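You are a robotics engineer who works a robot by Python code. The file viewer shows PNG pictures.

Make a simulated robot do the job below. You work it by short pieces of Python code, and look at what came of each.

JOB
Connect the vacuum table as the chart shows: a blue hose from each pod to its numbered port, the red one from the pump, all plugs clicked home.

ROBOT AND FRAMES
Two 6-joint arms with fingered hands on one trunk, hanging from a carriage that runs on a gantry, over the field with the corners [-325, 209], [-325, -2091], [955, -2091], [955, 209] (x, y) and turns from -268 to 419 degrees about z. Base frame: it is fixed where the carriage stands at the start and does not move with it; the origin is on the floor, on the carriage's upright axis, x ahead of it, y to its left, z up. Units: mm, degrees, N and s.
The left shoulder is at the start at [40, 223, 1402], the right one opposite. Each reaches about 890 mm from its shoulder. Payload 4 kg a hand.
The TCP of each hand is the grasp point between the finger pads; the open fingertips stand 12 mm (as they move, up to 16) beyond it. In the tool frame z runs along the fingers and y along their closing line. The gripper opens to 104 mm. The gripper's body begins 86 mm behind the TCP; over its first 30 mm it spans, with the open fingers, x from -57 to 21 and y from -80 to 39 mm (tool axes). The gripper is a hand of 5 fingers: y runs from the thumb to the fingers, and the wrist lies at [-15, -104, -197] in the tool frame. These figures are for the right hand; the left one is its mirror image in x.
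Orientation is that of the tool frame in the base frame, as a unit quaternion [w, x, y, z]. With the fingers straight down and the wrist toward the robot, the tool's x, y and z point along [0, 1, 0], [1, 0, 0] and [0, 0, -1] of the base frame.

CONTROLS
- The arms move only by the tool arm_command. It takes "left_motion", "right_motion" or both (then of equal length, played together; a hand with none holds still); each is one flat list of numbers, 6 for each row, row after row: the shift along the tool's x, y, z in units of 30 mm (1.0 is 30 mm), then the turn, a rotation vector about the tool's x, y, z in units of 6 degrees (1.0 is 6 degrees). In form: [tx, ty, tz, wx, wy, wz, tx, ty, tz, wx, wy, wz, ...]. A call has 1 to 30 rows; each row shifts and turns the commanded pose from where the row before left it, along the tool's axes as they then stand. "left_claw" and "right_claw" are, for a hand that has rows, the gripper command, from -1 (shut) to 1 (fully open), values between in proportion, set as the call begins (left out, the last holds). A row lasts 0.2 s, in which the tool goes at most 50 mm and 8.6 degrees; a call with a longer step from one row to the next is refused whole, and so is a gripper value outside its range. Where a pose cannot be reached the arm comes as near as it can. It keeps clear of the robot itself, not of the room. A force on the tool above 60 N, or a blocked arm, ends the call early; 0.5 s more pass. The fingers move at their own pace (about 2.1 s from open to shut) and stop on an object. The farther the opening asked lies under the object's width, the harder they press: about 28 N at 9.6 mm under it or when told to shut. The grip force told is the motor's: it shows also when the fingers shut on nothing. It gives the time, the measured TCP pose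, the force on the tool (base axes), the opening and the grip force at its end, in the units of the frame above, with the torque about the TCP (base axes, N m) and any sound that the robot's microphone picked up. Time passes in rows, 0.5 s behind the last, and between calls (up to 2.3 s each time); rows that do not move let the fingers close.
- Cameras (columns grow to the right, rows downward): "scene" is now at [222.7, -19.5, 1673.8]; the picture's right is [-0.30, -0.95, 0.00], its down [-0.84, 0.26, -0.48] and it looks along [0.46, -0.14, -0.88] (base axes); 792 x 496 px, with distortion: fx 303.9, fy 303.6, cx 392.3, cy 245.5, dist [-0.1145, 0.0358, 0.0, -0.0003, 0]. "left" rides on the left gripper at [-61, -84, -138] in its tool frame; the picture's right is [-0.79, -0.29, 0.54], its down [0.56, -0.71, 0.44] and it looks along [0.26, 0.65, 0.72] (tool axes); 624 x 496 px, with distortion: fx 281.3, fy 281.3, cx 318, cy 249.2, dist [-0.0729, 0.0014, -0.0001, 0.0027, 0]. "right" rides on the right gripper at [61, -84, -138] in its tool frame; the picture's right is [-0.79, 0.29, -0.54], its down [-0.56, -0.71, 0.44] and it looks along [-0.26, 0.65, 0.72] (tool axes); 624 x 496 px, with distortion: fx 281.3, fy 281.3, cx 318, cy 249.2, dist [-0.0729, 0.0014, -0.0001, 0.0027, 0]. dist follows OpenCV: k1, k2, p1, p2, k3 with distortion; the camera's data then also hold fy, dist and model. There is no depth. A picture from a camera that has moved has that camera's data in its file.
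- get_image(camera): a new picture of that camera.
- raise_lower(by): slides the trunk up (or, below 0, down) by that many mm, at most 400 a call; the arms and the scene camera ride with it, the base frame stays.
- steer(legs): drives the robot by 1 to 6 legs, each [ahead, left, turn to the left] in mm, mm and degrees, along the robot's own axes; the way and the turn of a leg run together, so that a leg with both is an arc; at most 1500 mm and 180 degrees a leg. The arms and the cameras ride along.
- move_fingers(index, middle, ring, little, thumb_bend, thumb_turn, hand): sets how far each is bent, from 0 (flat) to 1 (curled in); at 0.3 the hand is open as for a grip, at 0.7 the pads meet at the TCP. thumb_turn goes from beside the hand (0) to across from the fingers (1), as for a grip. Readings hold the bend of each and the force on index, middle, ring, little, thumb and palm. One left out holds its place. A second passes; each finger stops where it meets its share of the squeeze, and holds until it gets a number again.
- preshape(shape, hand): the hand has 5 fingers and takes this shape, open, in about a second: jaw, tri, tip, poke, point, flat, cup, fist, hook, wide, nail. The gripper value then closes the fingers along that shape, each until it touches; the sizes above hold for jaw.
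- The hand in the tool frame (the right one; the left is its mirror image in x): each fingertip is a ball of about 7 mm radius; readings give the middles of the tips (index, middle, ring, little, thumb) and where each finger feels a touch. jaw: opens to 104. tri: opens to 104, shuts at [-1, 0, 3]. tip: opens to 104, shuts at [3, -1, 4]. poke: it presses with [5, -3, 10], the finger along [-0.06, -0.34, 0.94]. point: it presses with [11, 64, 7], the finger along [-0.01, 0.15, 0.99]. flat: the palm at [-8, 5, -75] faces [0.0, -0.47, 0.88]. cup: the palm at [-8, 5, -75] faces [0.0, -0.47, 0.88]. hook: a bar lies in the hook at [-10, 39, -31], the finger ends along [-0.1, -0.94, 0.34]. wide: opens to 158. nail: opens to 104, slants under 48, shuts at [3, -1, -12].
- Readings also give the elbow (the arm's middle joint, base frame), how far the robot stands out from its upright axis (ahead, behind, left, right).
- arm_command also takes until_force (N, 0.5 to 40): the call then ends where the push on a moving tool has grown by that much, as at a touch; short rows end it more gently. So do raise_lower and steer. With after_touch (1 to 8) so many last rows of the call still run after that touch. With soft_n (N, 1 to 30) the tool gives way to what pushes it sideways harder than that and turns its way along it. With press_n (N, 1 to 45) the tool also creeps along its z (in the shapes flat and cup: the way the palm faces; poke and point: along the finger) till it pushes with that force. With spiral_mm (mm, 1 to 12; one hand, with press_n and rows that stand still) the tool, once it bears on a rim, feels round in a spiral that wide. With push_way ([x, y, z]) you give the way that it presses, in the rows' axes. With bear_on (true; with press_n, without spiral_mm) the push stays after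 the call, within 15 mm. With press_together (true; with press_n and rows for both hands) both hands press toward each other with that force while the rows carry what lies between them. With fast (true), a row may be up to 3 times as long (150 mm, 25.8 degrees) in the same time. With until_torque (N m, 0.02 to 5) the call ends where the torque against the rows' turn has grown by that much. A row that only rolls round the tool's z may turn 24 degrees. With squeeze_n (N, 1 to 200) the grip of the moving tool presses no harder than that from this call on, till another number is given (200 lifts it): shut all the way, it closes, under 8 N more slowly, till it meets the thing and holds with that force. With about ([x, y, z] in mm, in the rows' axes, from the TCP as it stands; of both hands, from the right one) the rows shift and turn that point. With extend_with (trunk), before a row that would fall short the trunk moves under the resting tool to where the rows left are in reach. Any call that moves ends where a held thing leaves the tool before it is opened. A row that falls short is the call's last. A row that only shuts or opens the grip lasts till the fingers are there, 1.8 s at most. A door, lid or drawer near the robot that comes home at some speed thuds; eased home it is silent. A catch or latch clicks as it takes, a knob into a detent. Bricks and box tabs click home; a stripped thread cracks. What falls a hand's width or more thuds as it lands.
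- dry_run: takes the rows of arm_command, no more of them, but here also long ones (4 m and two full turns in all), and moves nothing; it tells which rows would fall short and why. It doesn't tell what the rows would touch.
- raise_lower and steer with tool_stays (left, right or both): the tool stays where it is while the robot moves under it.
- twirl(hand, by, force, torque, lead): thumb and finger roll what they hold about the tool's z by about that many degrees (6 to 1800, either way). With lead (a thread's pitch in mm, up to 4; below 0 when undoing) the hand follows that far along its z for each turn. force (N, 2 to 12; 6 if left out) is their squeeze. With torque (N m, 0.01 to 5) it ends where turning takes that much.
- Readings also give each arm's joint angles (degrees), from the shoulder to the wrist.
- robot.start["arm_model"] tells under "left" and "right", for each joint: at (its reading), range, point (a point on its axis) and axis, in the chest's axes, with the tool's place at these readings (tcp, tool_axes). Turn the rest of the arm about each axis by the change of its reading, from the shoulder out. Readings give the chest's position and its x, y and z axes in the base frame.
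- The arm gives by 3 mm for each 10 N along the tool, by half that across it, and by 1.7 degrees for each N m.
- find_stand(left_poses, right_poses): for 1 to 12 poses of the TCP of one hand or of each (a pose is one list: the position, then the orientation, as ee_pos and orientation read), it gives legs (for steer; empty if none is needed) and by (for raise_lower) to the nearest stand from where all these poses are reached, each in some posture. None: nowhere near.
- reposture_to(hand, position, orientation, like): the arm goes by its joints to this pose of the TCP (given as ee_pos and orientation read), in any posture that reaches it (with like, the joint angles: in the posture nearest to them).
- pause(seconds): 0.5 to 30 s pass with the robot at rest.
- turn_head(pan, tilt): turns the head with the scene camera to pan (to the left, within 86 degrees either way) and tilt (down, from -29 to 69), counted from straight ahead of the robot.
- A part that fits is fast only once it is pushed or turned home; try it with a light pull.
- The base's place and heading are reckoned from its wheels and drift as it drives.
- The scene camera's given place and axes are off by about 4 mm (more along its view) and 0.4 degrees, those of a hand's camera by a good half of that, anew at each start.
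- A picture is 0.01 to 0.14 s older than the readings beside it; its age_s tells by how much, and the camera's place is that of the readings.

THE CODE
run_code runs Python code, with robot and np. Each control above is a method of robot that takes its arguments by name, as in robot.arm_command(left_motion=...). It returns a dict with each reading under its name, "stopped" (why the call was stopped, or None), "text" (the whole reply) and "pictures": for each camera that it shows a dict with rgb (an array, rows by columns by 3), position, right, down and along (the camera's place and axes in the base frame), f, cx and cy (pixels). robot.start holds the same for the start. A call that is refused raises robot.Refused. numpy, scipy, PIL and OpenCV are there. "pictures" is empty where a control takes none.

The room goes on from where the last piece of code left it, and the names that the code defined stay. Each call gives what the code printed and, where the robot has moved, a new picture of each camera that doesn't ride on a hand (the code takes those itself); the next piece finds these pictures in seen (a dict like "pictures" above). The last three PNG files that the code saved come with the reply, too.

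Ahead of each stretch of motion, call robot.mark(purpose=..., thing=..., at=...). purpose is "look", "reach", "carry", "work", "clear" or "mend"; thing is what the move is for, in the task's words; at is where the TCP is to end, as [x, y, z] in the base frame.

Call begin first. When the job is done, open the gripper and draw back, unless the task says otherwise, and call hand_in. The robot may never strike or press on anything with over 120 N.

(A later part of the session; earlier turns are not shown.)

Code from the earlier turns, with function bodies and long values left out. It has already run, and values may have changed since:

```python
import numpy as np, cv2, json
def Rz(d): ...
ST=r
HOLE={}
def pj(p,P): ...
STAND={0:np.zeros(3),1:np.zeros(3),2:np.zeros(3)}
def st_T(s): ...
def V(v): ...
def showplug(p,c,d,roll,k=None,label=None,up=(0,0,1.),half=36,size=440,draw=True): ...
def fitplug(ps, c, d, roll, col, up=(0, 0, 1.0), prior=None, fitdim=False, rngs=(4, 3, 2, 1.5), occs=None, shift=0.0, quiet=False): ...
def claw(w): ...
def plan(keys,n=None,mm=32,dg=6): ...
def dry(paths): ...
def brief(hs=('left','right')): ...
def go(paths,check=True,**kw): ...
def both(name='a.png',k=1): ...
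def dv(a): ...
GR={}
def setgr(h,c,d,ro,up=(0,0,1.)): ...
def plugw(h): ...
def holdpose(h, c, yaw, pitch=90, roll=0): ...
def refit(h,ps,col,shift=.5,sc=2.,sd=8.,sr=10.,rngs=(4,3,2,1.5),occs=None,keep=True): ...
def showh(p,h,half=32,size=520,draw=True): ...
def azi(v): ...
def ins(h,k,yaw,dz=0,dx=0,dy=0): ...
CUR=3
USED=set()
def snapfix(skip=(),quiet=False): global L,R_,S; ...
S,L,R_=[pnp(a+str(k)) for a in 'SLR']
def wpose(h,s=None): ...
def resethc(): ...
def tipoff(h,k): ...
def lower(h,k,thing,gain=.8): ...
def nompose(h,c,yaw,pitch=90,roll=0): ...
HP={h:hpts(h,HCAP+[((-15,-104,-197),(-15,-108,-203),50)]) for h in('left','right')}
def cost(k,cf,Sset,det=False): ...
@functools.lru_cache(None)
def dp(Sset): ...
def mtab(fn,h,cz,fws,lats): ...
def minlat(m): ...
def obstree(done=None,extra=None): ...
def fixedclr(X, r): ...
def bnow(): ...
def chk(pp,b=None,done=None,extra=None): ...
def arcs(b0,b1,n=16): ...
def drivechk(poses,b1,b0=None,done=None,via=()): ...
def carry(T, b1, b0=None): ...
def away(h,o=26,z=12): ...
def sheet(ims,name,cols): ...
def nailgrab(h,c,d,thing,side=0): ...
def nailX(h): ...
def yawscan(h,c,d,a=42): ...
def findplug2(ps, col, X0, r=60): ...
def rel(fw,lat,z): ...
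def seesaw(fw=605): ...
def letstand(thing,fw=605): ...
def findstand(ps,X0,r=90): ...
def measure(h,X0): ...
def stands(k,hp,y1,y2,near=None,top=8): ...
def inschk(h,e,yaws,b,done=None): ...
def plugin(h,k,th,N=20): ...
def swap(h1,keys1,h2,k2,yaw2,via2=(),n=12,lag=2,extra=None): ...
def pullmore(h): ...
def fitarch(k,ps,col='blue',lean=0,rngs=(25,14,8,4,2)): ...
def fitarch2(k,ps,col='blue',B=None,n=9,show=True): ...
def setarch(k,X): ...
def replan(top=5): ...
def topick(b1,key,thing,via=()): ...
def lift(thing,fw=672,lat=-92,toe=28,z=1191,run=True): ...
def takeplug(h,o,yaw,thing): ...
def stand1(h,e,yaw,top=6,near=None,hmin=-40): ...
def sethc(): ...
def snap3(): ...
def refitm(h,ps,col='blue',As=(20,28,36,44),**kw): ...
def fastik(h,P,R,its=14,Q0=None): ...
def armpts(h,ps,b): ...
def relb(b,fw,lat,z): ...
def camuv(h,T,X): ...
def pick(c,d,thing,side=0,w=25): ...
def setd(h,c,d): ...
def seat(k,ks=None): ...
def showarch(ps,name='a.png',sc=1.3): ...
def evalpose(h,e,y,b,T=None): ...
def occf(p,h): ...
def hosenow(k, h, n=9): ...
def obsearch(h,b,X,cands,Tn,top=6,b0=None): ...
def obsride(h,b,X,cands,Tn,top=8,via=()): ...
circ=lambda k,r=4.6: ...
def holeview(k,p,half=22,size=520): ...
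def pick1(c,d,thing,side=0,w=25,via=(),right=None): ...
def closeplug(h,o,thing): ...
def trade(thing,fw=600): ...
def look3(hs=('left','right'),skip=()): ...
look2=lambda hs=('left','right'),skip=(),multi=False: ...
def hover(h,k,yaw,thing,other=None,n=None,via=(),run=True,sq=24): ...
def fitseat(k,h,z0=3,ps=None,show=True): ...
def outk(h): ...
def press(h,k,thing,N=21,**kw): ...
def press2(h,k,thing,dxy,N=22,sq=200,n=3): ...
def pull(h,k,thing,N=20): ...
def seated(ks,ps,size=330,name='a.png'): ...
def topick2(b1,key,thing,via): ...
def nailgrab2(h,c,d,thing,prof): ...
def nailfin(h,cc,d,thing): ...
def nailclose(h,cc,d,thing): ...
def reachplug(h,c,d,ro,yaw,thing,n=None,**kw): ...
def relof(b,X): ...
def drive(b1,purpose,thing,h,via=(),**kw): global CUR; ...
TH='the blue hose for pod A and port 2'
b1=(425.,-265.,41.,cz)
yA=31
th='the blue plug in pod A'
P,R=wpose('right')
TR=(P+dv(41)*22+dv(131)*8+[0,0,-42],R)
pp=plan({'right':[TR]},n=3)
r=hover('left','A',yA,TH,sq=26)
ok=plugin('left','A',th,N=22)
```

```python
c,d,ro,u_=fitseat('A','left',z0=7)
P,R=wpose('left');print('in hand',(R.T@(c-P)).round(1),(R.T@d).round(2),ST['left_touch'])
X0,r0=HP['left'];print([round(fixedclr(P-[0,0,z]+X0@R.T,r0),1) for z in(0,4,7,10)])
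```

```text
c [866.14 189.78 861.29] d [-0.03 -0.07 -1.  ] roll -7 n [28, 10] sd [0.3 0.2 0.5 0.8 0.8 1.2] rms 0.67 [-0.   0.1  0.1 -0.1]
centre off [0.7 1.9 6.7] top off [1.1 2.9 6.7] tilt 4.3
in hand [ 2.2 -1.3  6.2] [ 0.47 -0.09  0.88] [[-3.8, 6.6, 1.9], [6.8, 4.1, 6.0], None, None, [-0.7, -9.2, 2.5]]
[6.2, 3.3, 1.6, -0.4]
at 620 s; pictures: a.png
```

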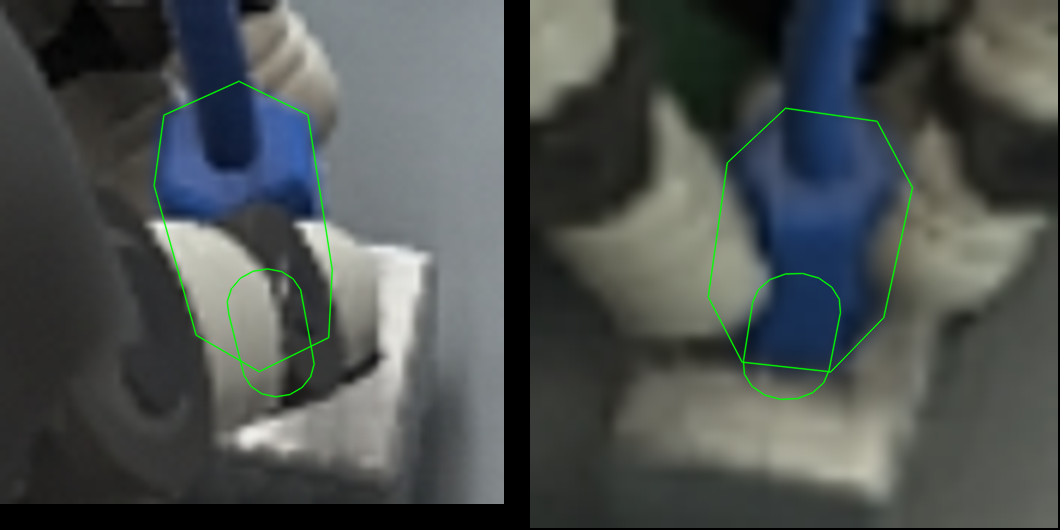

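```python
P,R=wpose('left');GR['left']['c']=R.T@(c-P);GR['left']['d']=R.T@d
A,_=st_T(STAND[CUR]);F=A@np.array(ST['left_contact_force'])
dxy=-(c-HOLE['A'])[:2]*0.8+0.15*F[:2]-outk('left')*(22-F[2]);print(F,dxy,outk('left'))
ok=press2('left','A',th,dxy,22);print(ok)
if ok: print('pull',pull('left','A',th));USED.add('A')
resethc();snapfix(skip=('A',),quiet=True);sethc()
c,d,ro,u_=fitseat('A','left',z0=0 if ok else 5)
```

```text
[0.7 2.  0.1] [-6.41 -4.08] [0.27 0.13]
heard snap
left P [864.8 189.1 859.3] F [2.0, -0.8, 21.8] w 6.5 g 27.6 tips [-6.1, 8.2, 3.7] [-1.1, -12.9, 1.9] ff [14.8, 21.0, 0.0, 0.1, 30.9, 0.0] q [30.4, -8.6, 0.0, 53.9, 30.2, -49.5, -10.8]
tip (array([ -1.5,  -2.1, -15.4]), array([-0.02, -0.06, -1.  ])) [[-4.2, 5.9, 2.0], [8.1, 5.1, 5.9], None, None, [-0.1, -8.2, 2.1]]
>> heard: snap
True
left err [ -6.9  -3.7 -13.1] 1.0 deg
>> left joints allow a turn about the tool's z of: [30.0, -80.0]
left P [865.2 188.3 860.1] F [-1.5, 0.8, -2.3] w 5.9 g 28.1 tips [-6.1, 8.2, 3.7] [-1.1, -12.9, 1.9] ff [10.9, 18.9, 0.0, 0.0, 27.8, 0.0] q [31.2, -8.9, 0.0, 53.2, 29.0, -50.2, -9.8]
tip (array([ -1.7,  -2.9, -14.5]), array([-0.04, -0.07, -1.  ]))
pull -2.3
S212 no holes
c [865.43 188.34 855.14] d [ 0.01 -0.01 -1.  ] roll -7 n [28, 7] sd [0.3 0.2 0.6 1.1 0.8 1.1] rms 0.49 [ 0.   0.1  0.2 -0.1]
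centre off [-0.   0.5  0.5] top off [-0.2  0.6  0.5] tilt 0.8
at 622 s; pictures: scene, a.png
```

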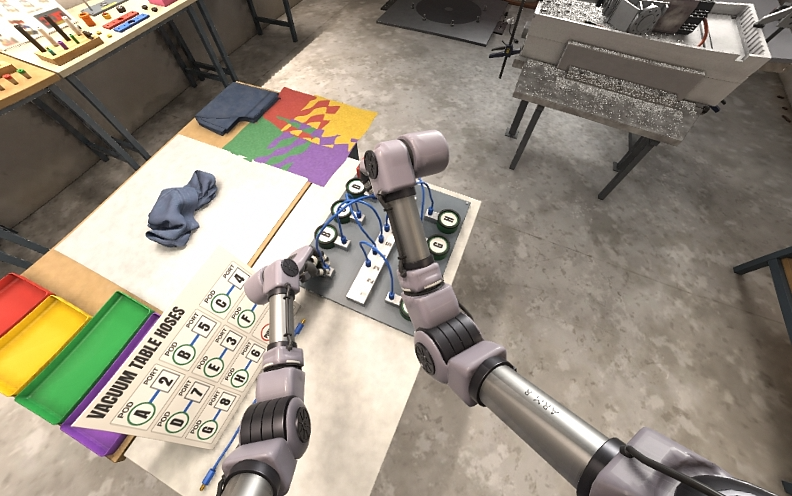

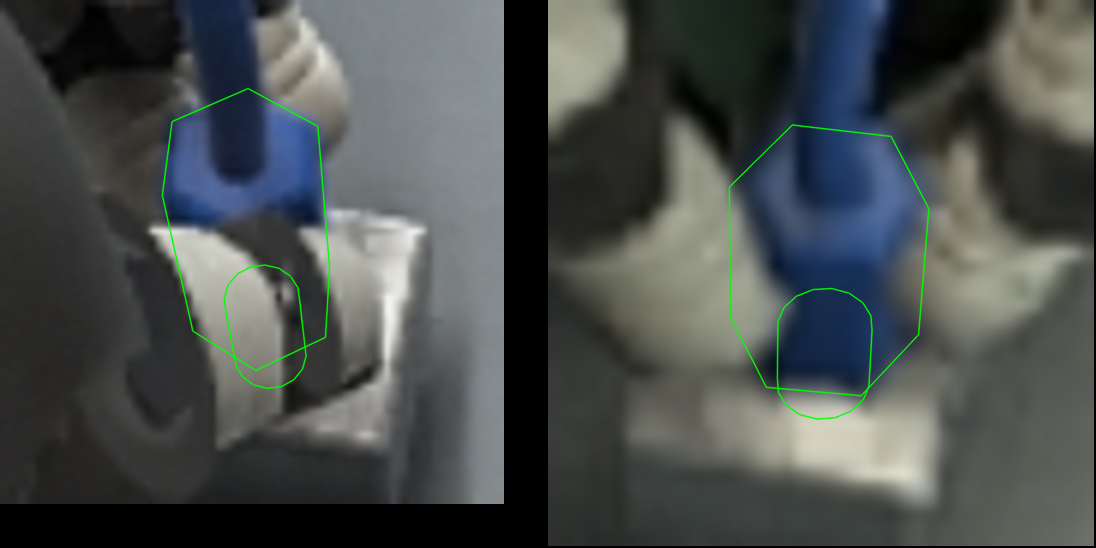

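```python
T=obstree();cz=bnow()[3]
for b in[(335,-230,66,cz),(320,-270,62,cz),(310,-300,60,cz),(340,-280,68,cz)]:
    inschk('right','2',(-55,-50,-45,-40),b)
    cs=[((x,y,z),yw,p) for x in(400,440,480,520) for y in(90,130,170) for z in(870,900) for yw in(15,30,45,60) for p in(90,75)]
    obsride('left',b,HOLE['2']+[0,0,25],cs,T,top=4)
```

```text
right 2 [(-55, 'm4', 'J4 62', 'h20', 'f58'), (-50, 'm5', 'J4 65', 'h16', 'f52'), (-45, 'm6', 'J4 68', 'h10', 'f46'), (-40, 'm7', 'J4 71', 'h4', 'f41')]
   (474, ((440, 170, 900), 45, 90), 4, 110, 41, 167, (487, 148, 'dist', 570), array([687.,  52., 905.]))
   (486, ((440, 130, 900), 30, 90), 3, 109, 67, 165, (398, 130, 'dist', 577), array([671.,  16., 905.]))
   (493, ((400, 170, 900), 60, 90), 5, 117, 54, 208, (564, 167, 'dist', 593), array([650.,  68., 905.]))
   (493, ((440, 130, 870), 30, 90), 4, 104, 52, 161, (401, 113, 'dist', 568), array([671.,  16., 875.]))
right 2 [(-55, 'm2', 'J4 45', 'h20', 'f58'), (-50, 'm2', 'J4 50', 'h16', 'f52'), (-45, 'm3', 'J4 54', 'h10', 'f46'), (-40, 'm4', 'J4 57', 'h4', 'f41')]
   (402, ((480, 170, 900), 45, 90), 3, 102, 41, 150, (486, 156, 'dist', 533), array([730.,  87., 905.]))
   (412, ((480, 130, 900), 30, 90), 3, 101, 67, 138, (398, 137, 'dist', 539), array([716.,  50., 905.]))
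   (418, ((480, 130, 870), 30, 90), 4, 96, 52, 133, (401, 120, 'dist', 530), array([716.,  50., 875.]))
   (423, ((440, 170, 900), 60, 90), 3, 111, 54, 189, (561, 175, 'dist', 555), array([692., 101., 905.]))
right 2 [(-55, 'm4', 'J4 29', 'h20', 'f58'), (-50, 'm3', 'J4 36', 'h16', 'f52'), (-45, 'm3', 'J4 41', 'h10', 'f46'), (-40, 'm3', 'J4 46', 'h4', 'f41')]
   (366, ((480, 170, 870), 30, 75), 3, 92, 36, 158, (432, 75, 'dist', 513), array([737., 121., 876.]))
   (377, ((480, 130, 870), 45, 90), 4, 99, 61, 148, (467, 133, 'dist', 521), array([723.,  84., 875.]))
   (378, ((480, 170, 900), 45, 90), 7, 98, 41, 165, (486, 156, 'dist', 533), array([737., 122., 905.]))
   (384, ((480, 130, 900), 30, 90), 7, 97, 67, 152, (398, 137, 'dist', 539), array([724.,  85., 905.]))
right 2 [(-55, 'm4', 'J4 52', 'h20', 'f58'), (-50, 'm5', 'J4 56', 'h16', 'f52'), (-45, 'm5', 'J4 60', 'h10', 'f46'), (-40, 'm6', 'J4 63', 'h4', 'f41')]
   (429, ((440, 130, 900), 45, 90), 3, 108, 76, 157, (463, 143, 'dist', 569), array([698.,  54., 905.]))
   (429, ((440, 170, 900), 45, 90), 7, 101, 41, 161, (487, 148, 'dist', 570), array([716.,  89., 905.]))
   (435, ((440, 130, 870), 45, 90), 4, 102, 61, 152, (469, 125, 'dist', 560), array([698.,  54., 875.]))
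   (441, ((440, 130, 900), 30, 90), 6, 101, 67, 154, (398, 130, 'dist', 577), array([699.,  54., 905.]))
at 622 s; pictures: none, as the robot has not moved
```

```python
b2=(325.,-270.,64.,cz)
P,R=wpose('left');o_=dv(azi(R[:,1])+90);bk=dv(azi(R[:,1])+180)
TLo=nompose('left',(465,150,892),42,90)
kL=[(P+o_*4+[0,0,10],R),(P+o_*20+[0,0,26],R),(P+o_*26+bk*45+[0,0,36],Rz(-3)@R),carry(TLo,b2)]
a=plan({'left':kL},n=11);pp={'left':[wpose('left')]*2+a['left']};chk(pp)
drivechk({'left':kL[-1]},b2);print(camuv('left',TLo,HOLE['2']+[0,0,25]))
bs=arcs(bnow(),b2,8)
print([np.round(armpts('right',[wpose('right')],b)[1][0]) for b in bs])
kR=[holdpose('right',(905,52,1105),25,56),holdpose('right',(832,62,1060),-18,72),holdpose('right',(832,76,965),-45,85),holdpose('right',(862,84,915),-52,90)]
pr=plan({'right':kR});print(len(pr['right']));chk({'right':pr['right'],'left':[TLo]*len(pr['right'])},b=b2)
print([camuv('left',TLo,x) for x in(np.array([862,84,915.]),np.array([832,76,965.]))])
```

```text
left marg [7, 7, 7, 8, 8, 6, 6, 6, 6, 6, 5, 4, 3] J4min 53 J6 -73 -50
   hoses [68, 68, 72, 84, 99, 122, 133, 141, 149, 157, 153, 148, 146] 
   fixed [3, 3, 7, 16, 24, 37, 38, 44, 59, 76, 93, 107, 117]
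drive x max 423 y max -263
left drive hoses [146, 167, 187, 208, 228, 249, 269, 290, 310, 330, 351, 371, 391, 411] 
   fixed [117, 109, 101, 93, 86, 80, 74, 69, 65, 61, 58, 55, 53, 52]
(462, 142, 'dist', 545)
[np.float64(4.0), np.float64(10.0), np.float64(15.0), np.float64(21.0), np.float64(27.0), np.float64(34.0), np.float64(40.0), np.float64(46.0)]
22
right marg [46, 45, 44, 42, 40, 38, 35, 31, 26, 20, 13, 7, 3, 0, -2, -4, -4, -4, -4, -3, -1, 0] J4min 68 J6 -99 -74
   hoses [85, 90, 91, 86, 81, 77, 74, 73, 70, 66, 63, 62, 61, 56, 49, 43, 38, 39, 43, 41, 38, 36] 
   fixed [267, 267, 267, 264, 260, 256, 252, 249, 248, 253, 251, 242, 231, 220, 206, 187, 165, 146, 132, 117, 105, 96]
left marg [3, 3, 3, 3, 3, 3, 3, 3, 3, 3, 3, 3, 3, 3, 3, 3, 3, 3, 3, 3, 3, 3] J4min 102 J6 -73 -73
   hoses [411, 411, 411, 411, 411, 411, 411, 411, 411, 411, 411, 411, 411, 411, 411, 411, 411, 411, 411, 411, 411, 411] 
   fixed [52, 52, 52, 52, 52, 52, 52, 52, 52, 52, 52, 52, 52, 52, 52, 52, 52, 52, 52, 52, 52, 52]
   hands [332, 332, 332, 332, 332, 332, 332, 332, 332, 332, 298, 263, 236, 219, 206, 198, 193, 190, 172, 162, 159, 156]
[(472, 116, 'dist', 509), (490, 85, 'dist', 470)]
at 622 s; pictures: none, as the robot has not moved
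```

```python
b2=(315.,-265.,65.,cz);TLo=nompose('left',(450,152,892),43,90)
kL[-1]=carry(TLo,b2)
a=plan({'left':kL},n=11);pp={'left':[wpose('left')]*2+a['left']};chk(pp);drivechk({'left':kL[-1]},b2)
kR=[holdpose('right',(915,55,1103),24,56),holdpose('right',(862,76,1062),-20,72),holdpose('right',(856,88,968),-48,86),holdpose('right',(872,86,915),-52,90),ins('right','2',-52,dz=25.6)]
pr=plan({'right':kR});print(len(pr['right']));chk({'right':pr['right'],'left':[TLo]*len(pr['right'])},b=b2);inschk('right','2',(-52,),b2)
```

```text
left marg [7, 7, 7, 8, 8, 6, 6, 6, 6, 5, 4, 3, 2] J4min 53 J6 -74 -50
   hoses [68, 68, 72, 85, 100, 123, 133, 141, 149, 157, 150, 146, 143] 
   fixed [3, 3, 7, 16, 24, 37, 39, 46, 62, 80, 97, 112, 123]
drive x max 423 y max -260
left drive hoses [143, 165, 187, 209, 231, 252, 274, 296, 318, 340, 361, 383, 404, 426] 
   fixed [123, 113, 104, 96, 89, 82, 75, 70, 65, 61, 57, 54, 52, 51]
24
right marg [49, 48, 47, 46, 45, 43, 40, 37, 34, 29, 24, 18, 14, 10, 7, 4, 2, 1, 1, 2, 3, 4, 5, 6] J4min 61 J6 -97 -70
   hoses [85, 89, 92, 87, 82, 78, 74, 72, 71, 67, 61, 54, 48, 43, 38, 28, 24, 21, 27, 32, 32, 29, 25, 21] 
   fixed [267, 266, 266, 266, 266, 264, 259, 255, 251, 248, 248, 250, 242, 233, 223, 205, 183, 161, 141, 122, 103, 89, 78, 69]
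left marg [2, 2, 2, 2, 2, 2, 2, 2, 2, 2, 2, 2, 2, 2, 2, 2, 2, 2, 2, 2, 2, 2, 2, 2] J4min 103 J6 -74 -74
   hoses [426, 426, 426, 426, 426, 426, 426, 426, 426, 426, 426, 426, 426, 426, 426, 426, 426, 426, 426, 426, 426, 426, 426, 426] 
   fixed [51, 51, 51, 51, 51, 51, 51, 51, 51, 51, 51, 51, 51, 51, 51, 51, 51, 51, 51, 51, 51, 51, 51, 51]
   hands [331, 331, 331, 331, 331, 331, 331, 331, 331, 331, 331, 322, 294, 272, 254, 238, 227, 220, 198, 185, 179, 177, 178, 181]
right 2 [(-52, 'm5', 'J4 53', 'h19', 'f54')]
at 622 s; pictures: none, as the robot has not moved
```

```python
robot.mark(purpose='clear',thing=th,at=kL[-1][0].round(0).tolist())
r=go(pp,left_claw=claw(23))
if r and not r['stopped']:
    snap3();seated('A',[L,R_,S]);both('b.png',1.1)
    Pb=wpose('right')[0]
    r=drive(b2,'carry',TH,'right',tool_stays='right');print(r['stopped']);brief();print(wpose('right')[0]-Pb)
    resethc();snapfix();sethc();both('b.png',1.2)
```

```text
left err [1.2 2.6 2.3] 0.2 deg
>> left joints allow a turn about the tool's z of: [100.0, 0.0]
left P [716.9  62.3 899.6] F [0.4, 1.1, 0.1] w 25.7 g 0.1 tips [-7.1, 18.6, 2.3] [0.3, -19.5, 3.3] ff [0.0, 0.1, 0.1, 0.0, 0.1, 0.0] q [-1.4, -8.3, 0.0, 103.3, 38.5, -74.4, -14.3]
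[ 315.7 -266.5   65.2 1390.3]
None
left P [446.1 153.9 898. ] F [0.3, -0.1, 0.1] w 25.7 g 0.1 tips [-7.1, 18.6, 2.3] [0.3, -19.5, 3.3] ff [0.0, 0.0, 0.0, 0.1, 0.0, 0.0] q [-1.4, -8.2, 0.0, 103.4, 38.6, -74.5, -14.2]
right P [ 996.9   74.1 1105.3] F [0.9, -0.3, 0.0] w 8.0 g 11.8 tips [6.2, 9.9, 4.1] [0.0, -13.4, 3.3] ff [9.0, 1.5, 0.0, 0.0, 9.7, 0.1] q [30.1, 34.4, 0.0, 91.7, 35.3, -82.5, -2.5]
[-0.1  -1.58 -0.87]
S214 n [ 0.08  0.07  0.02 -0.03  0.02 -0.02] {'1': 0.0, '2': 0.0, 'F': 0.0}
L214 no holes
R214 n [ 0.8  -0.08 -0.55 -0.02  0.04 -0.05] {'1': 0.1, '2': 0.0, 'F': 0.1}
at 630 s; pictures: scene, a.png, b.png
```

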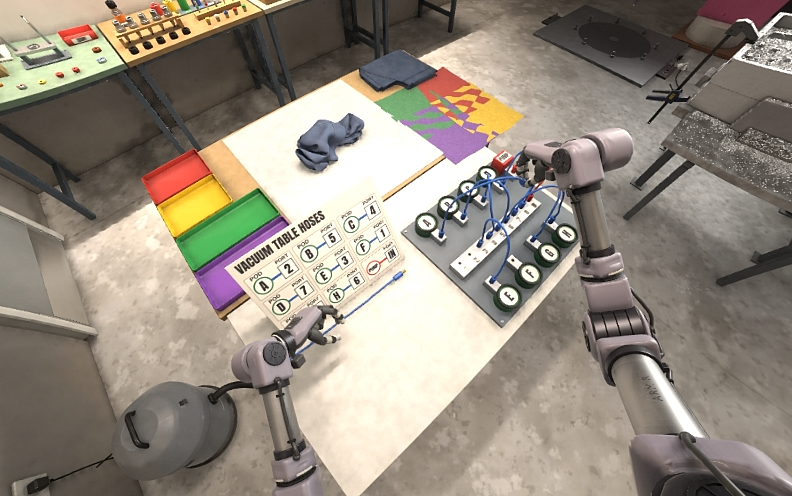

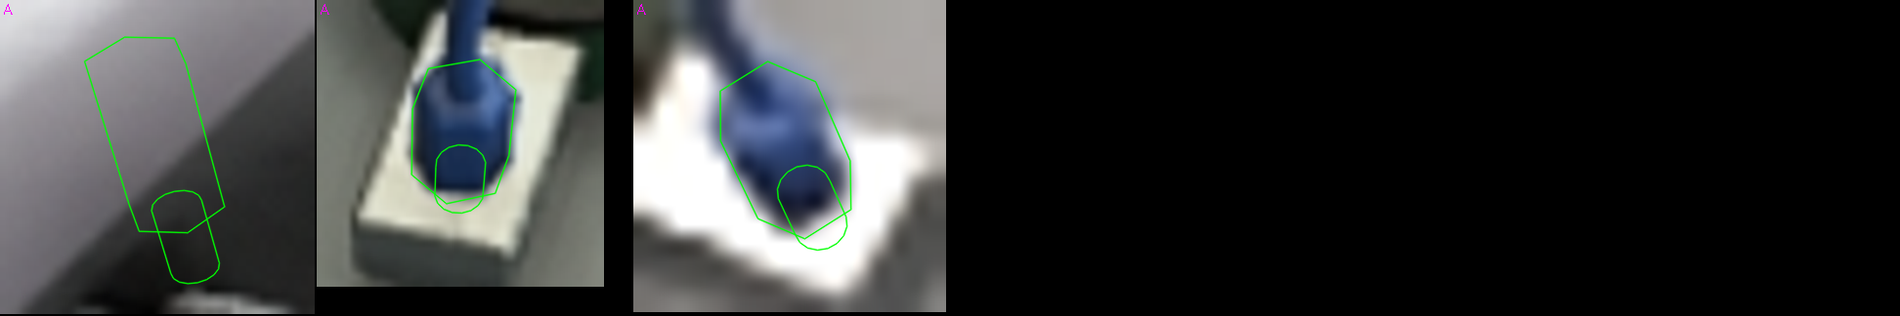

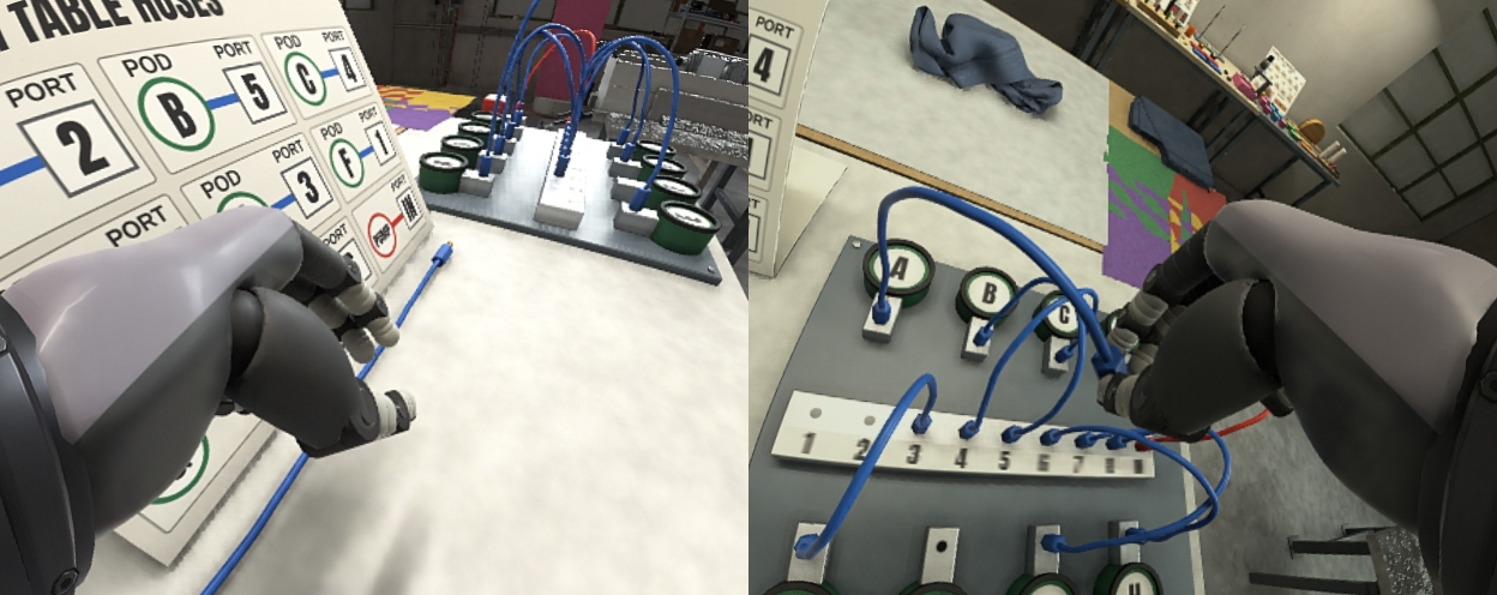

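```python
refit('right',[R_],'blue',occs=[occf(R_,'right')],shift=.3,sc=1.5,sd=4,sr=15)
th='the blue plug in port 2'
kR=[holdpose('right',(915,55,1103),24,56),holdpose('right',(862,76,1062),-20,72),holdpose('right',(856,88,968),-48,86),holdpose('right',(874,86,908),-52,90)]
pr=plan({'right':kR});print(len(pr['right']));chk(pr);print(dry(pr))
robot.mark(purpose='carry',thing=TH,at=kR[-1][0].round(0).tolist())
r=go(pr)
if r: look3(['right']);print(tipoff('right','2'))
```

```text
c [ 997.41   73.99 1097.48] d [ 0.69 -0.22 -0.69] roll -0 n [33] sd [0.6 0.6 1.  1.5 3.1 1.2] rms 0.54 
right in hand [-0.8 -2.2  8.8] [-0.71  0.02  0.7 ] [0.21 0.96 0.18]
23
right marg [49, 48, 47, 46, 44, 42, 40, 37, 33, 29, 23, 18, 14, 10, 7, 4, 3, 2, 1, 1, 2, 3, 4] J4min 68 J6 -98 -74
   hoses [84, 88, 92, 87, 82, 78, 74, 72, 72, 67, 61, 54, 48, 43, 38, 28, 24, 20, 25, 31, 32, 31, 29] 
   fixed [266, 266, 266, 266, 266, 263, 258, 253, 250, 247, 248, 250, 242, 232, 223, 206, 185, 164, 146, 130, 114, 101, 91]
(True, ['every row is in reach'])
right err [-0.3 -0.9  1.8] 0.1 deg
>> right joints allow a turn about the tool's z of: [40.0, -130.0]
right P [870.6  79.7 916.5] F [-0.4, -0.4, -0.5] w 7.6 g 12.1 tips [6.2, 9.9, 4.1] [-0.1, -13.2, 2.0] ff [8.7, 1.0, 0.0, 0.0, 9.3, 0.0] q [13.6, -6.9, 0.0, 68.5, -62.2, -73.9, 148.6]
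S215 n [ 0.05  0.04 -0.02 -0.02  0.02  0.01] {'F': 0.0}
L215 no holes
R215 n [-0.21 -0.46  0.26  0.05 -0.02  0.  ] {'1': 0.0}
c [877.14  85.75 906.03] d [ 0.08  0.07 -0.99] roll -1 n [17, 22] sd [0.9 0.3 0.8 1.2 2.4 1.9] rms 0.65 [-0.   0.   0.1  0.1]
right in hand [-0.7 -0.7 11.3] [-0.64  0.02  0.77] [0.23 0.96 0.17]
(array([-6. ,  3.6, 38. ]), array([ 0.08,  0.07, -0.99]))
at 635 s; pictures: scene, a.png, b.png
```

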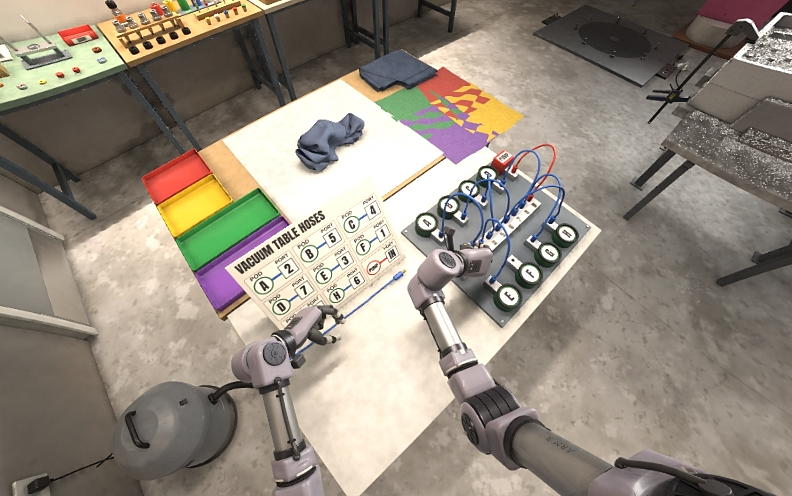

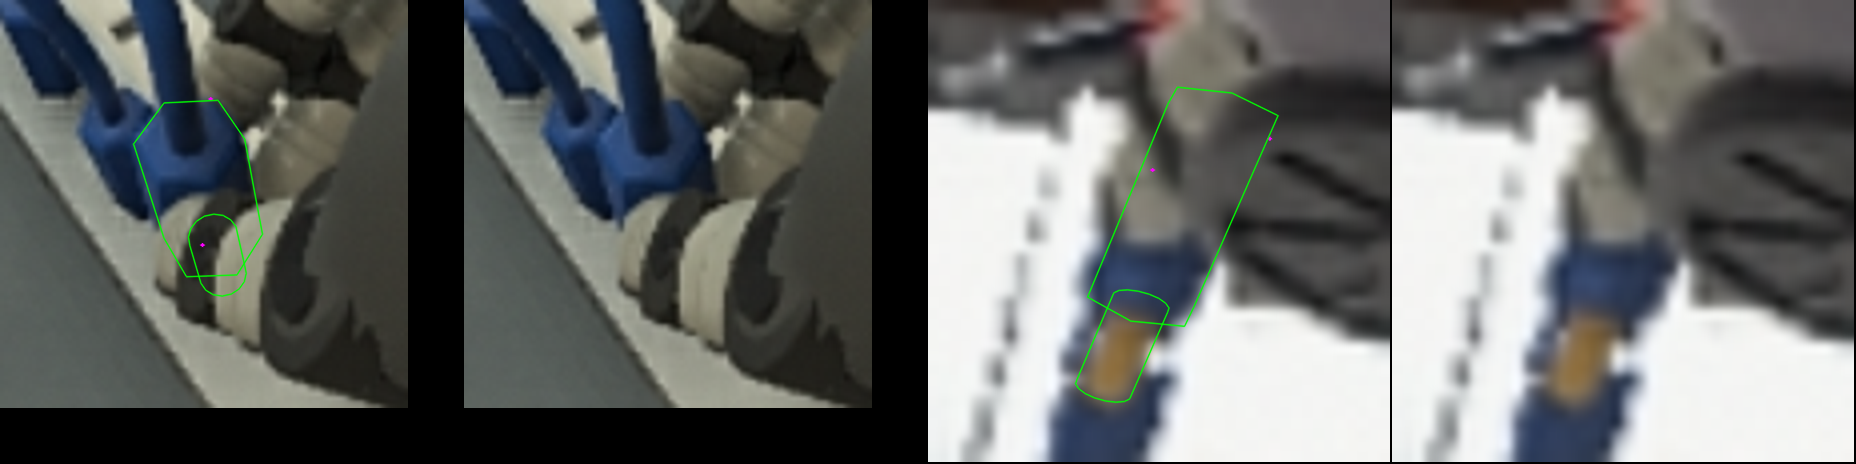

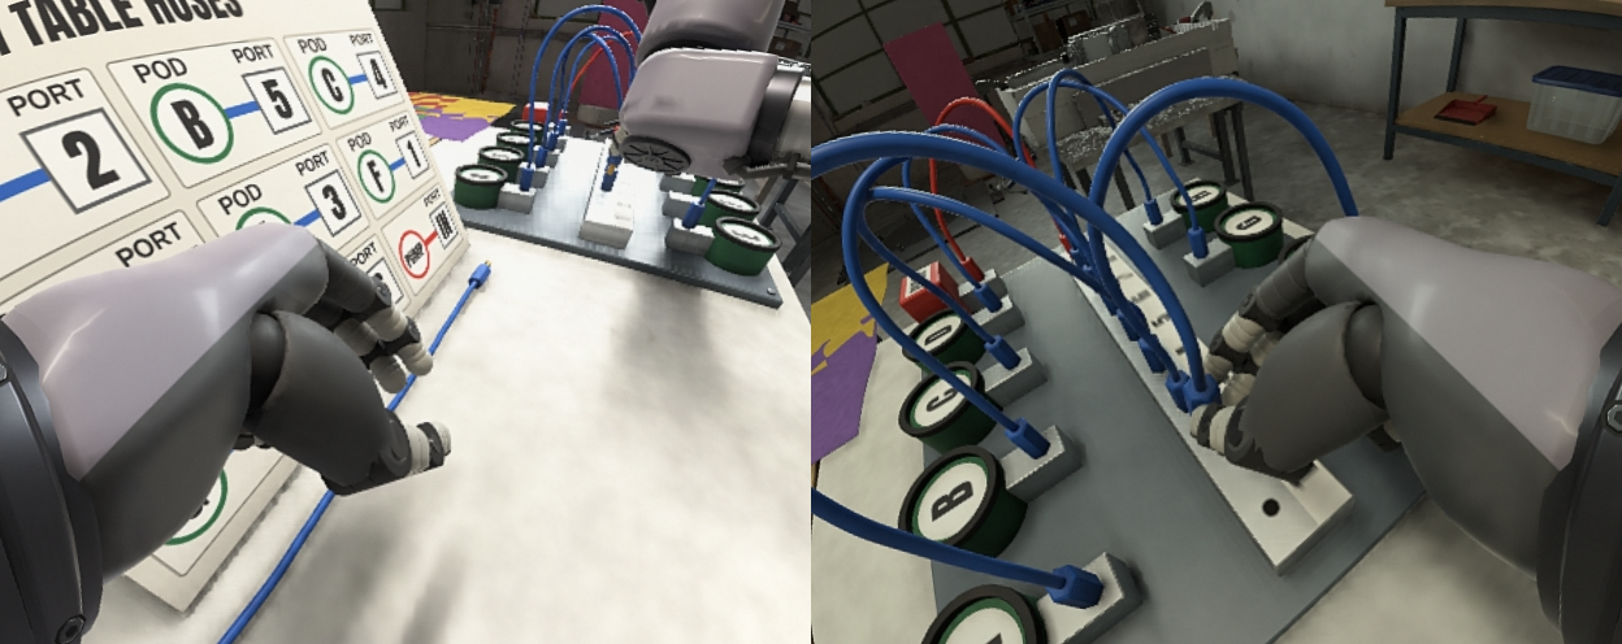

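```python
seated(['A','E','B'],[L,R_],size=400)
```

```text
at 635 s; pictures: a.png
```

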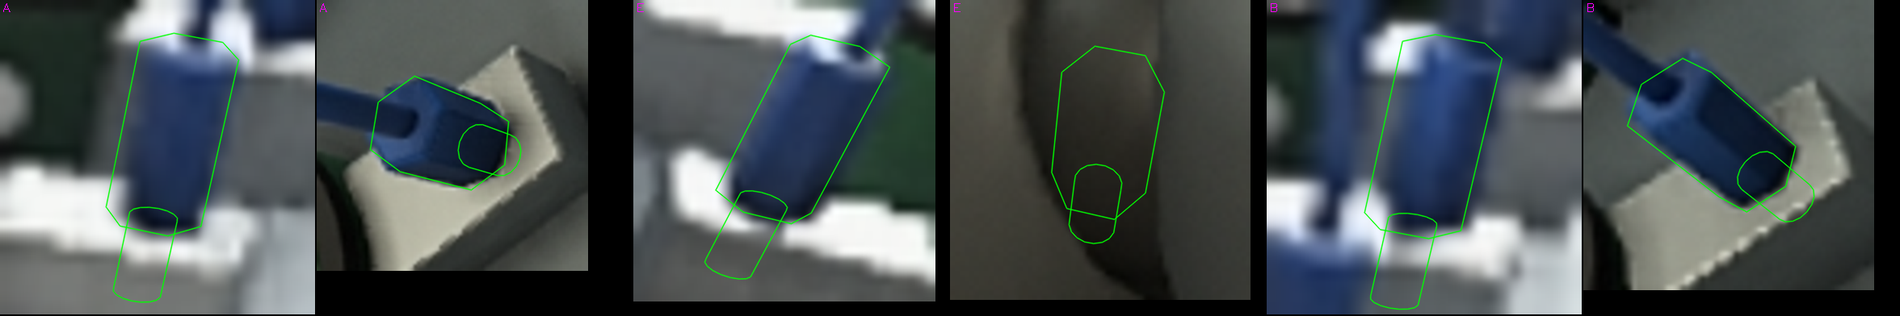

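```python
def calplug(p,ks):
    D=[]
    for k in ks:
        X=HOLE[k]+[0,0,14.6];best=None
        for r0_ in(0,20,40):
            c,d,ro=fitplug([p],X,[0,0,-1],r0_,'blue',up=(1,0,0),prior=lambda a,b,r:np.r_[((a-X)@p['R'][:,2])/.2,b[:2]/np.radians(.3)],rngs=(2,1.5,1.2),quiet=True)
            D.append(pj(p,c)[0]-pj(p,X)[0])
    D=np.array(D);print(D.round(2).tolist());return np.median(D,0)
du=calplug(L,'AE');print(du, L.keys())
def lookx(h,ks,skip,sc=1.5,sd=5):
    resethc();snapfix(skip=skip,quiet=True);sethc();own,oth=(R_,L) if h=='right' else (L,R_);o_='left' if h=='right' else 'right'
    du=calplug(oth,ks);oth['cx']+=du[0];oth['cy']+=du[1]
    c0,d0,u0=plugw(h);P,R=wpose(h);t=np.array([x for x in ST[h+'_touch'] if x is not None],float);ym=(t[:-1,1].mean()+t[-1,1])/2
    pr=lambda cc,dd,rr:np.r_[(cc-c0)/sc,(dd-d0)/np.radians(sd),rr/12,((R.T@(cc-P))[1]-ym)/.8]
    c,d,ro=fitplug([own,oth],c0,d0,0,'blue',up=u0,prior=pr,rngs=(3,2,1.5),shift=.25,occs=[occf(own,h),occf(oth,h)]);setgr(h,c,d,ro,u0)
    sheet([showh(own,h,size=480),showh(own,h,size=480,draw=False),showh(oth,h,size=480),showh(oth,h,size=480,draw=False)],'a.png',4);print('ym',ym)
GR['right']['c']=np.array([-.8,-1.8,9.]);GR['right']['d']=np.array([-.68,.02,.733])
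lookx('right','AE',('2',));print(tipoff('right','2'))
```

```text
[[2.01, -6.11], [1.38, -3.96], [1.19, -2.38], [0.8, 0.42], [0.75, 0.41], [0.74, 0.44]]
[ 0.99 -0.99] dict_keys(['rgb', 'f', 'fy', 'cx', 'cy', 'dist', 'position', 'R', 'right', 'down', 'along', 'g', 'fl', 'm_blue', 'm_brass'])
L216 no holes
[[2.09, -6.56], [1.39, -3.86], [1.27, -2.64], [0.79, 0.42], [0.76, 0.37], [0.74, 0.43]]
c [876.64  86.03 905.18] d [-0.03  0.1  -0.99] roll 1 n [17, 23] sd [0.6 0.2 0.5 1.2 2.2 1.9] rms 0.75 [-0.  -0.1 -0.1  0.2]
right in hand [-1.5 -1.2 11.8] [-0.68 -0.07  0.73] [0.16 0.96 0.24]
ym -1.5500000000000003
(array([-9.4,  5. , 37.1]), array([-0.03,  0.1 , -0.99]))
at 635 s; pictures: a.png
```

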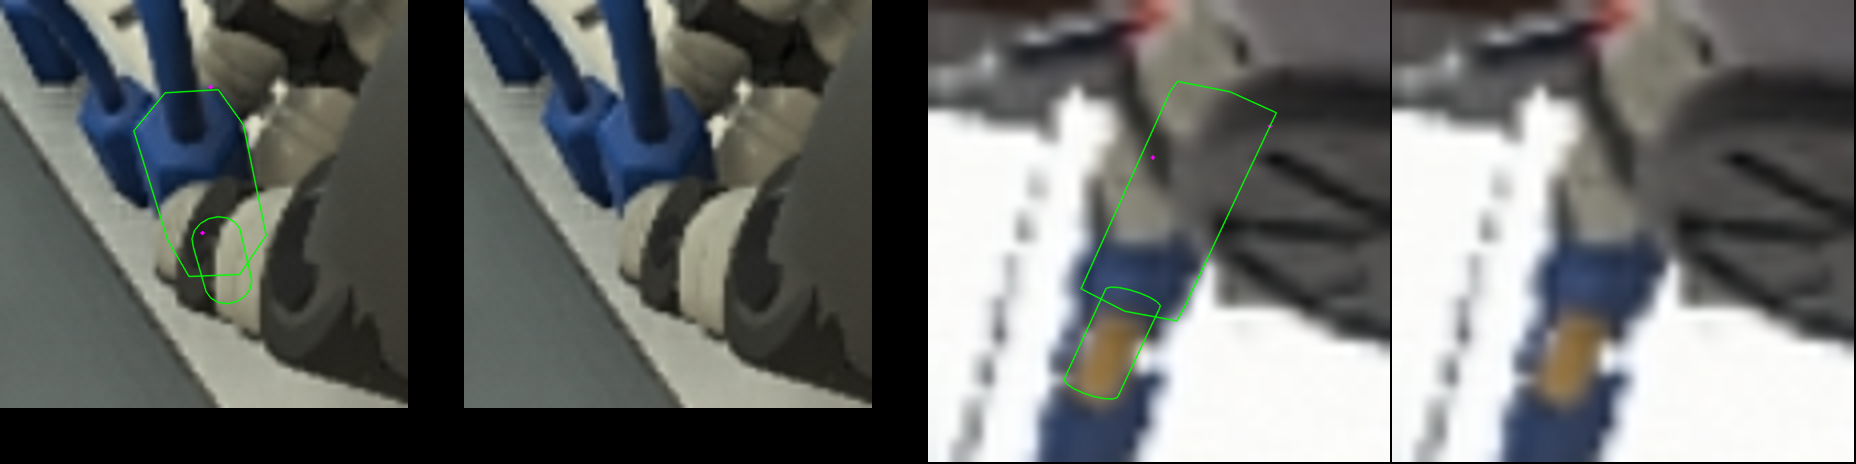

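```python
GR['right']['c']=np.array([-.8,-1.8,9.]);GR['right']['d']=np.array([-.67,.0,.742])
lookx('right','E',('2',),sd=4);print(tipoff('right','2'))
Tg=ins('right','2',-52,dz=25.6);pp=plan({'right':[Tg]},n=5);chk(pp)
robot.mark(purpose='carry',thing=TH,at=Tg[0].round(0).tolist())
r=go(pp,squeeze_n=26);print(ST['right_touch'])
lookx('right','E',('2',),sd=5);print(tipoff('right','2'));both('b.png',1.2)
```

```text
L217 no holes
[[0.8, 0.39], [0.75, 0.37], [0.74, 0.54]]
c [876.01  86.29 907.03] d [ 0.04  0.09 -0.99] roll -0 n [17, 22] sd [0.6 0.2 0.5 1.  1.8 1.9] rms 0.66 [ 0.  -0.  -0.1  0. ]
right in hand [-0.5 -1.8 10.2] [-0.65 -0.03  0.76] [0.2  0.96 0.2 ]
ym -1.5500000000000003
(array([-8.3,  4.9, 39. ]), array([ 0.04,  0.09, -0.99]))
right marg [4, 4, 5, 5, 6] J4min 60 J6 -74 -74
   hoses [28, 27, 26, 25, 24] 
   fixed [88, 85, 81, 78, 76]
right err [ 0.7  0.7 -0. ] 0.2 deg
>> right joints allow a turn about the tool's z of: [40.0, -120.0]
right P [882.1  79.5 888.3] F [0.0, 0.0, 0.1] w 6.5 g 18.2 tips [6.2, 9.9, 4.1] [0.0, -12.1, 2.2] ff [12.5, 3.5, 0.1, 0.0, 14.9, 0.0] q [16.8, -5.4, 0.0, 60.9, -60.4, -74.8, 147.5]
[[4.3, 7.4, 2.3], [-6.5, 3.0, 10.6], None, None, [1.0, -7.8, 2.8]]
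L218 no holes
[[0.79, 0.39], [0.75, 0.48], [0.76, 0.38]]
c [887.65  83.55 880.16] d [ 0.11  0.06 -0.99] roll -0 n [26, 18] sd [0.5 0.2 0.5 0.5 1.2 1.8] rms 0.65 [-0.   0.  -0.  -0.1]
right in hand [ 0.5 -1.5 11.1] [-0.54 -0.01  0.84] [0.23 0.96 0.16]
ym -1.2999999999999998
(array([ 5.4,  1.3, 12.2]), array([ 0.11,  0.06, -0.99]))
at 637 s; pictures: scene, a.png, b.png
```

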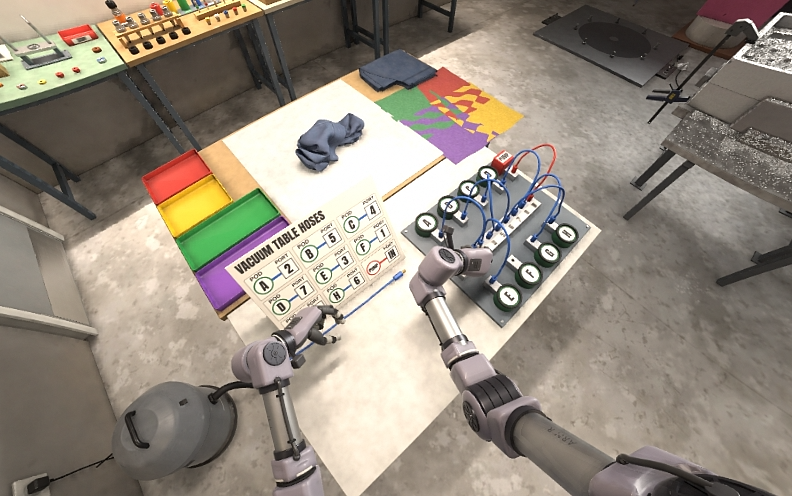

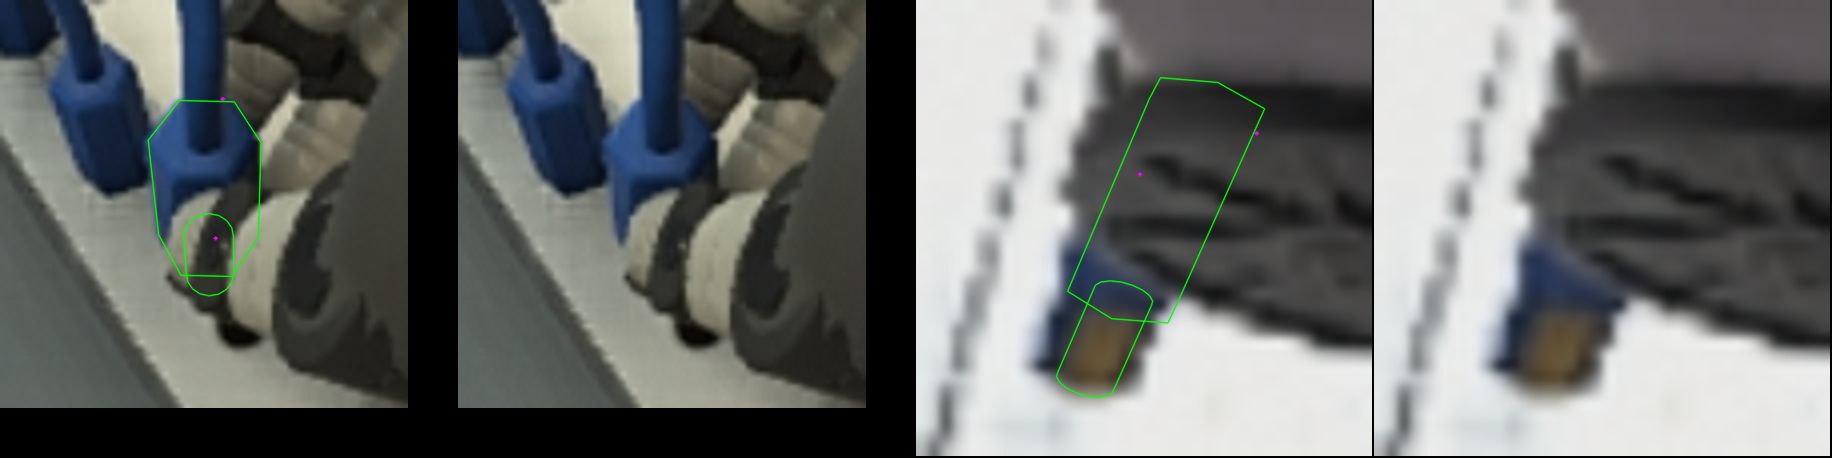

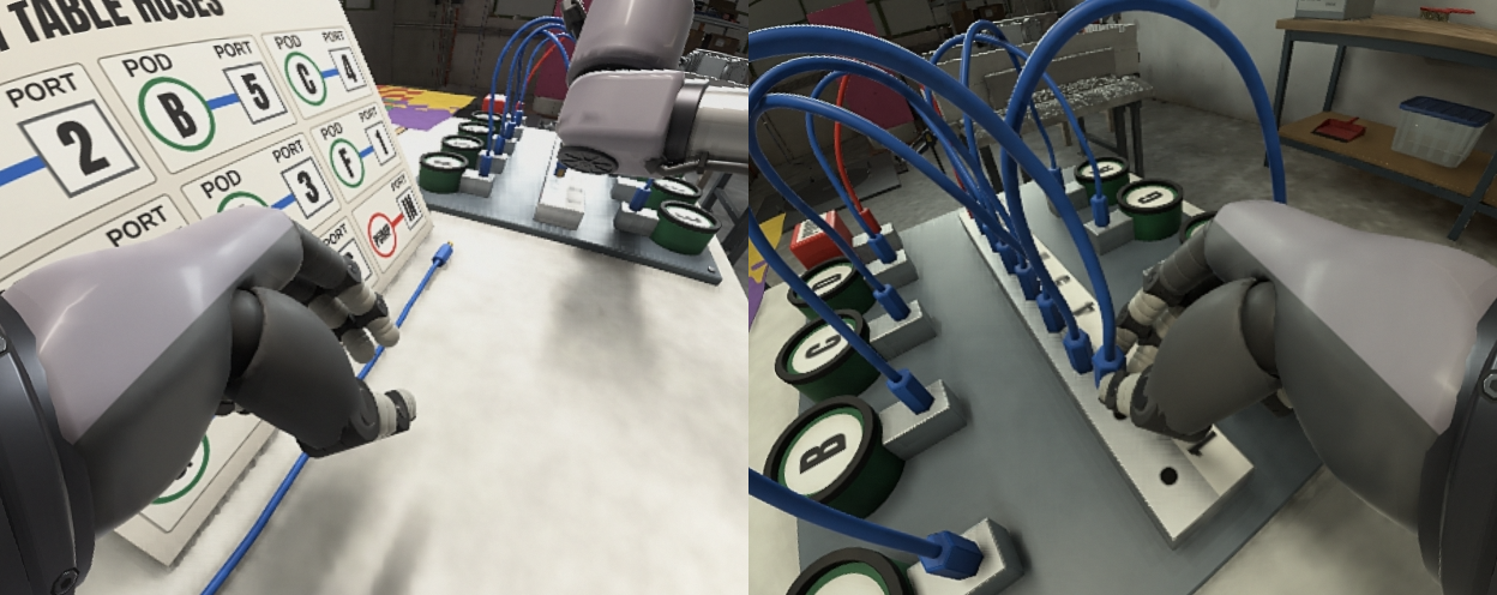

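```python
z=lower('right','2',th,gain=.8)
print(ST['right_touch'])
resethc();snapfix(skip=('2',),quiet=True);sethc();print(tipoff('right','2'))
c,d,ro,u0=refit('right',[R_],'blue',occs=[occf(R_,'right')],sc=1.5,sd=5,sr=10,keep=False);P,R=wpose('right')
print('centre off',c-HOLE['2']-[0,0,14.2],'tip',c+d*27.8-HOLE['2'],'in hand',R.T@(c-P),R.T@d)
X=HOLE['2']+[0,0,14.2]
sheet([showplug(R_,c,d,ro,up=u0,size=560,half=30),showplug(R_,X,np.array([0,0,-1.]),0,up=(1,0,0),size=560,half=30),showplug(L,X,np.array([0,0,-1.]),0,up=(1,0,0),size=560,half=30)],'a.png',3)
```

```text
STOPPED: stopped in row 7 (right hand): the force on the tool changed by as much as was asked; the commanded pose now lies on the row's line, as far along as the tool got
right err [ 0.6 -1.4  5.3] 0.3 deg
>> right joints allow a turn about the tool's z of: [40.0, -110.0]
>> stopped in row 7 (right hand): the force on the tool changed by as much as was asked; the commanded pose now lies on the row's line, as far along as the tool got
right P [881.   77.1 867.4] F [-0.1, -1.5, 1.0] w 4.9 g 26.6 tips [5.9, 11.2, 4.8] [-0.1, -10.8, 2.8] ff [17.5, 7.3, 0.0, 0.1, 21.5, 0.0] q [19.3, -4.9, 0.0, 56.7, -55.6, -76.1, 144.5]
tip (array([ 0.7, -1.5, -9.7]), array([ 0.02,  0.01, -1.  ]))
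[[6.7, 7.3, 3.8], [-5.9, 3.0, 10.6], None, None, [1.0, -6.9, 2.9]]
L219 no holes
(array([-0.7,  1.2, -8.3]), array([ 0.03,  0.01, -1.  ]))
c [883.48  85.24 861.21] d [ 0.    0.04 -1.  ] roll -2 n [38] sd [0.5 0.3 0.8 0.4 1.1 1.6] rms 0.38 
centre off [-1.86  1.27  6.61] tip [-1.82  2.32 -6.97] in hand [ 1.13 -1.95  9.9 ] [-0.55 -0.04  0.84]
at 639 s; pictures: scene, a.png
```

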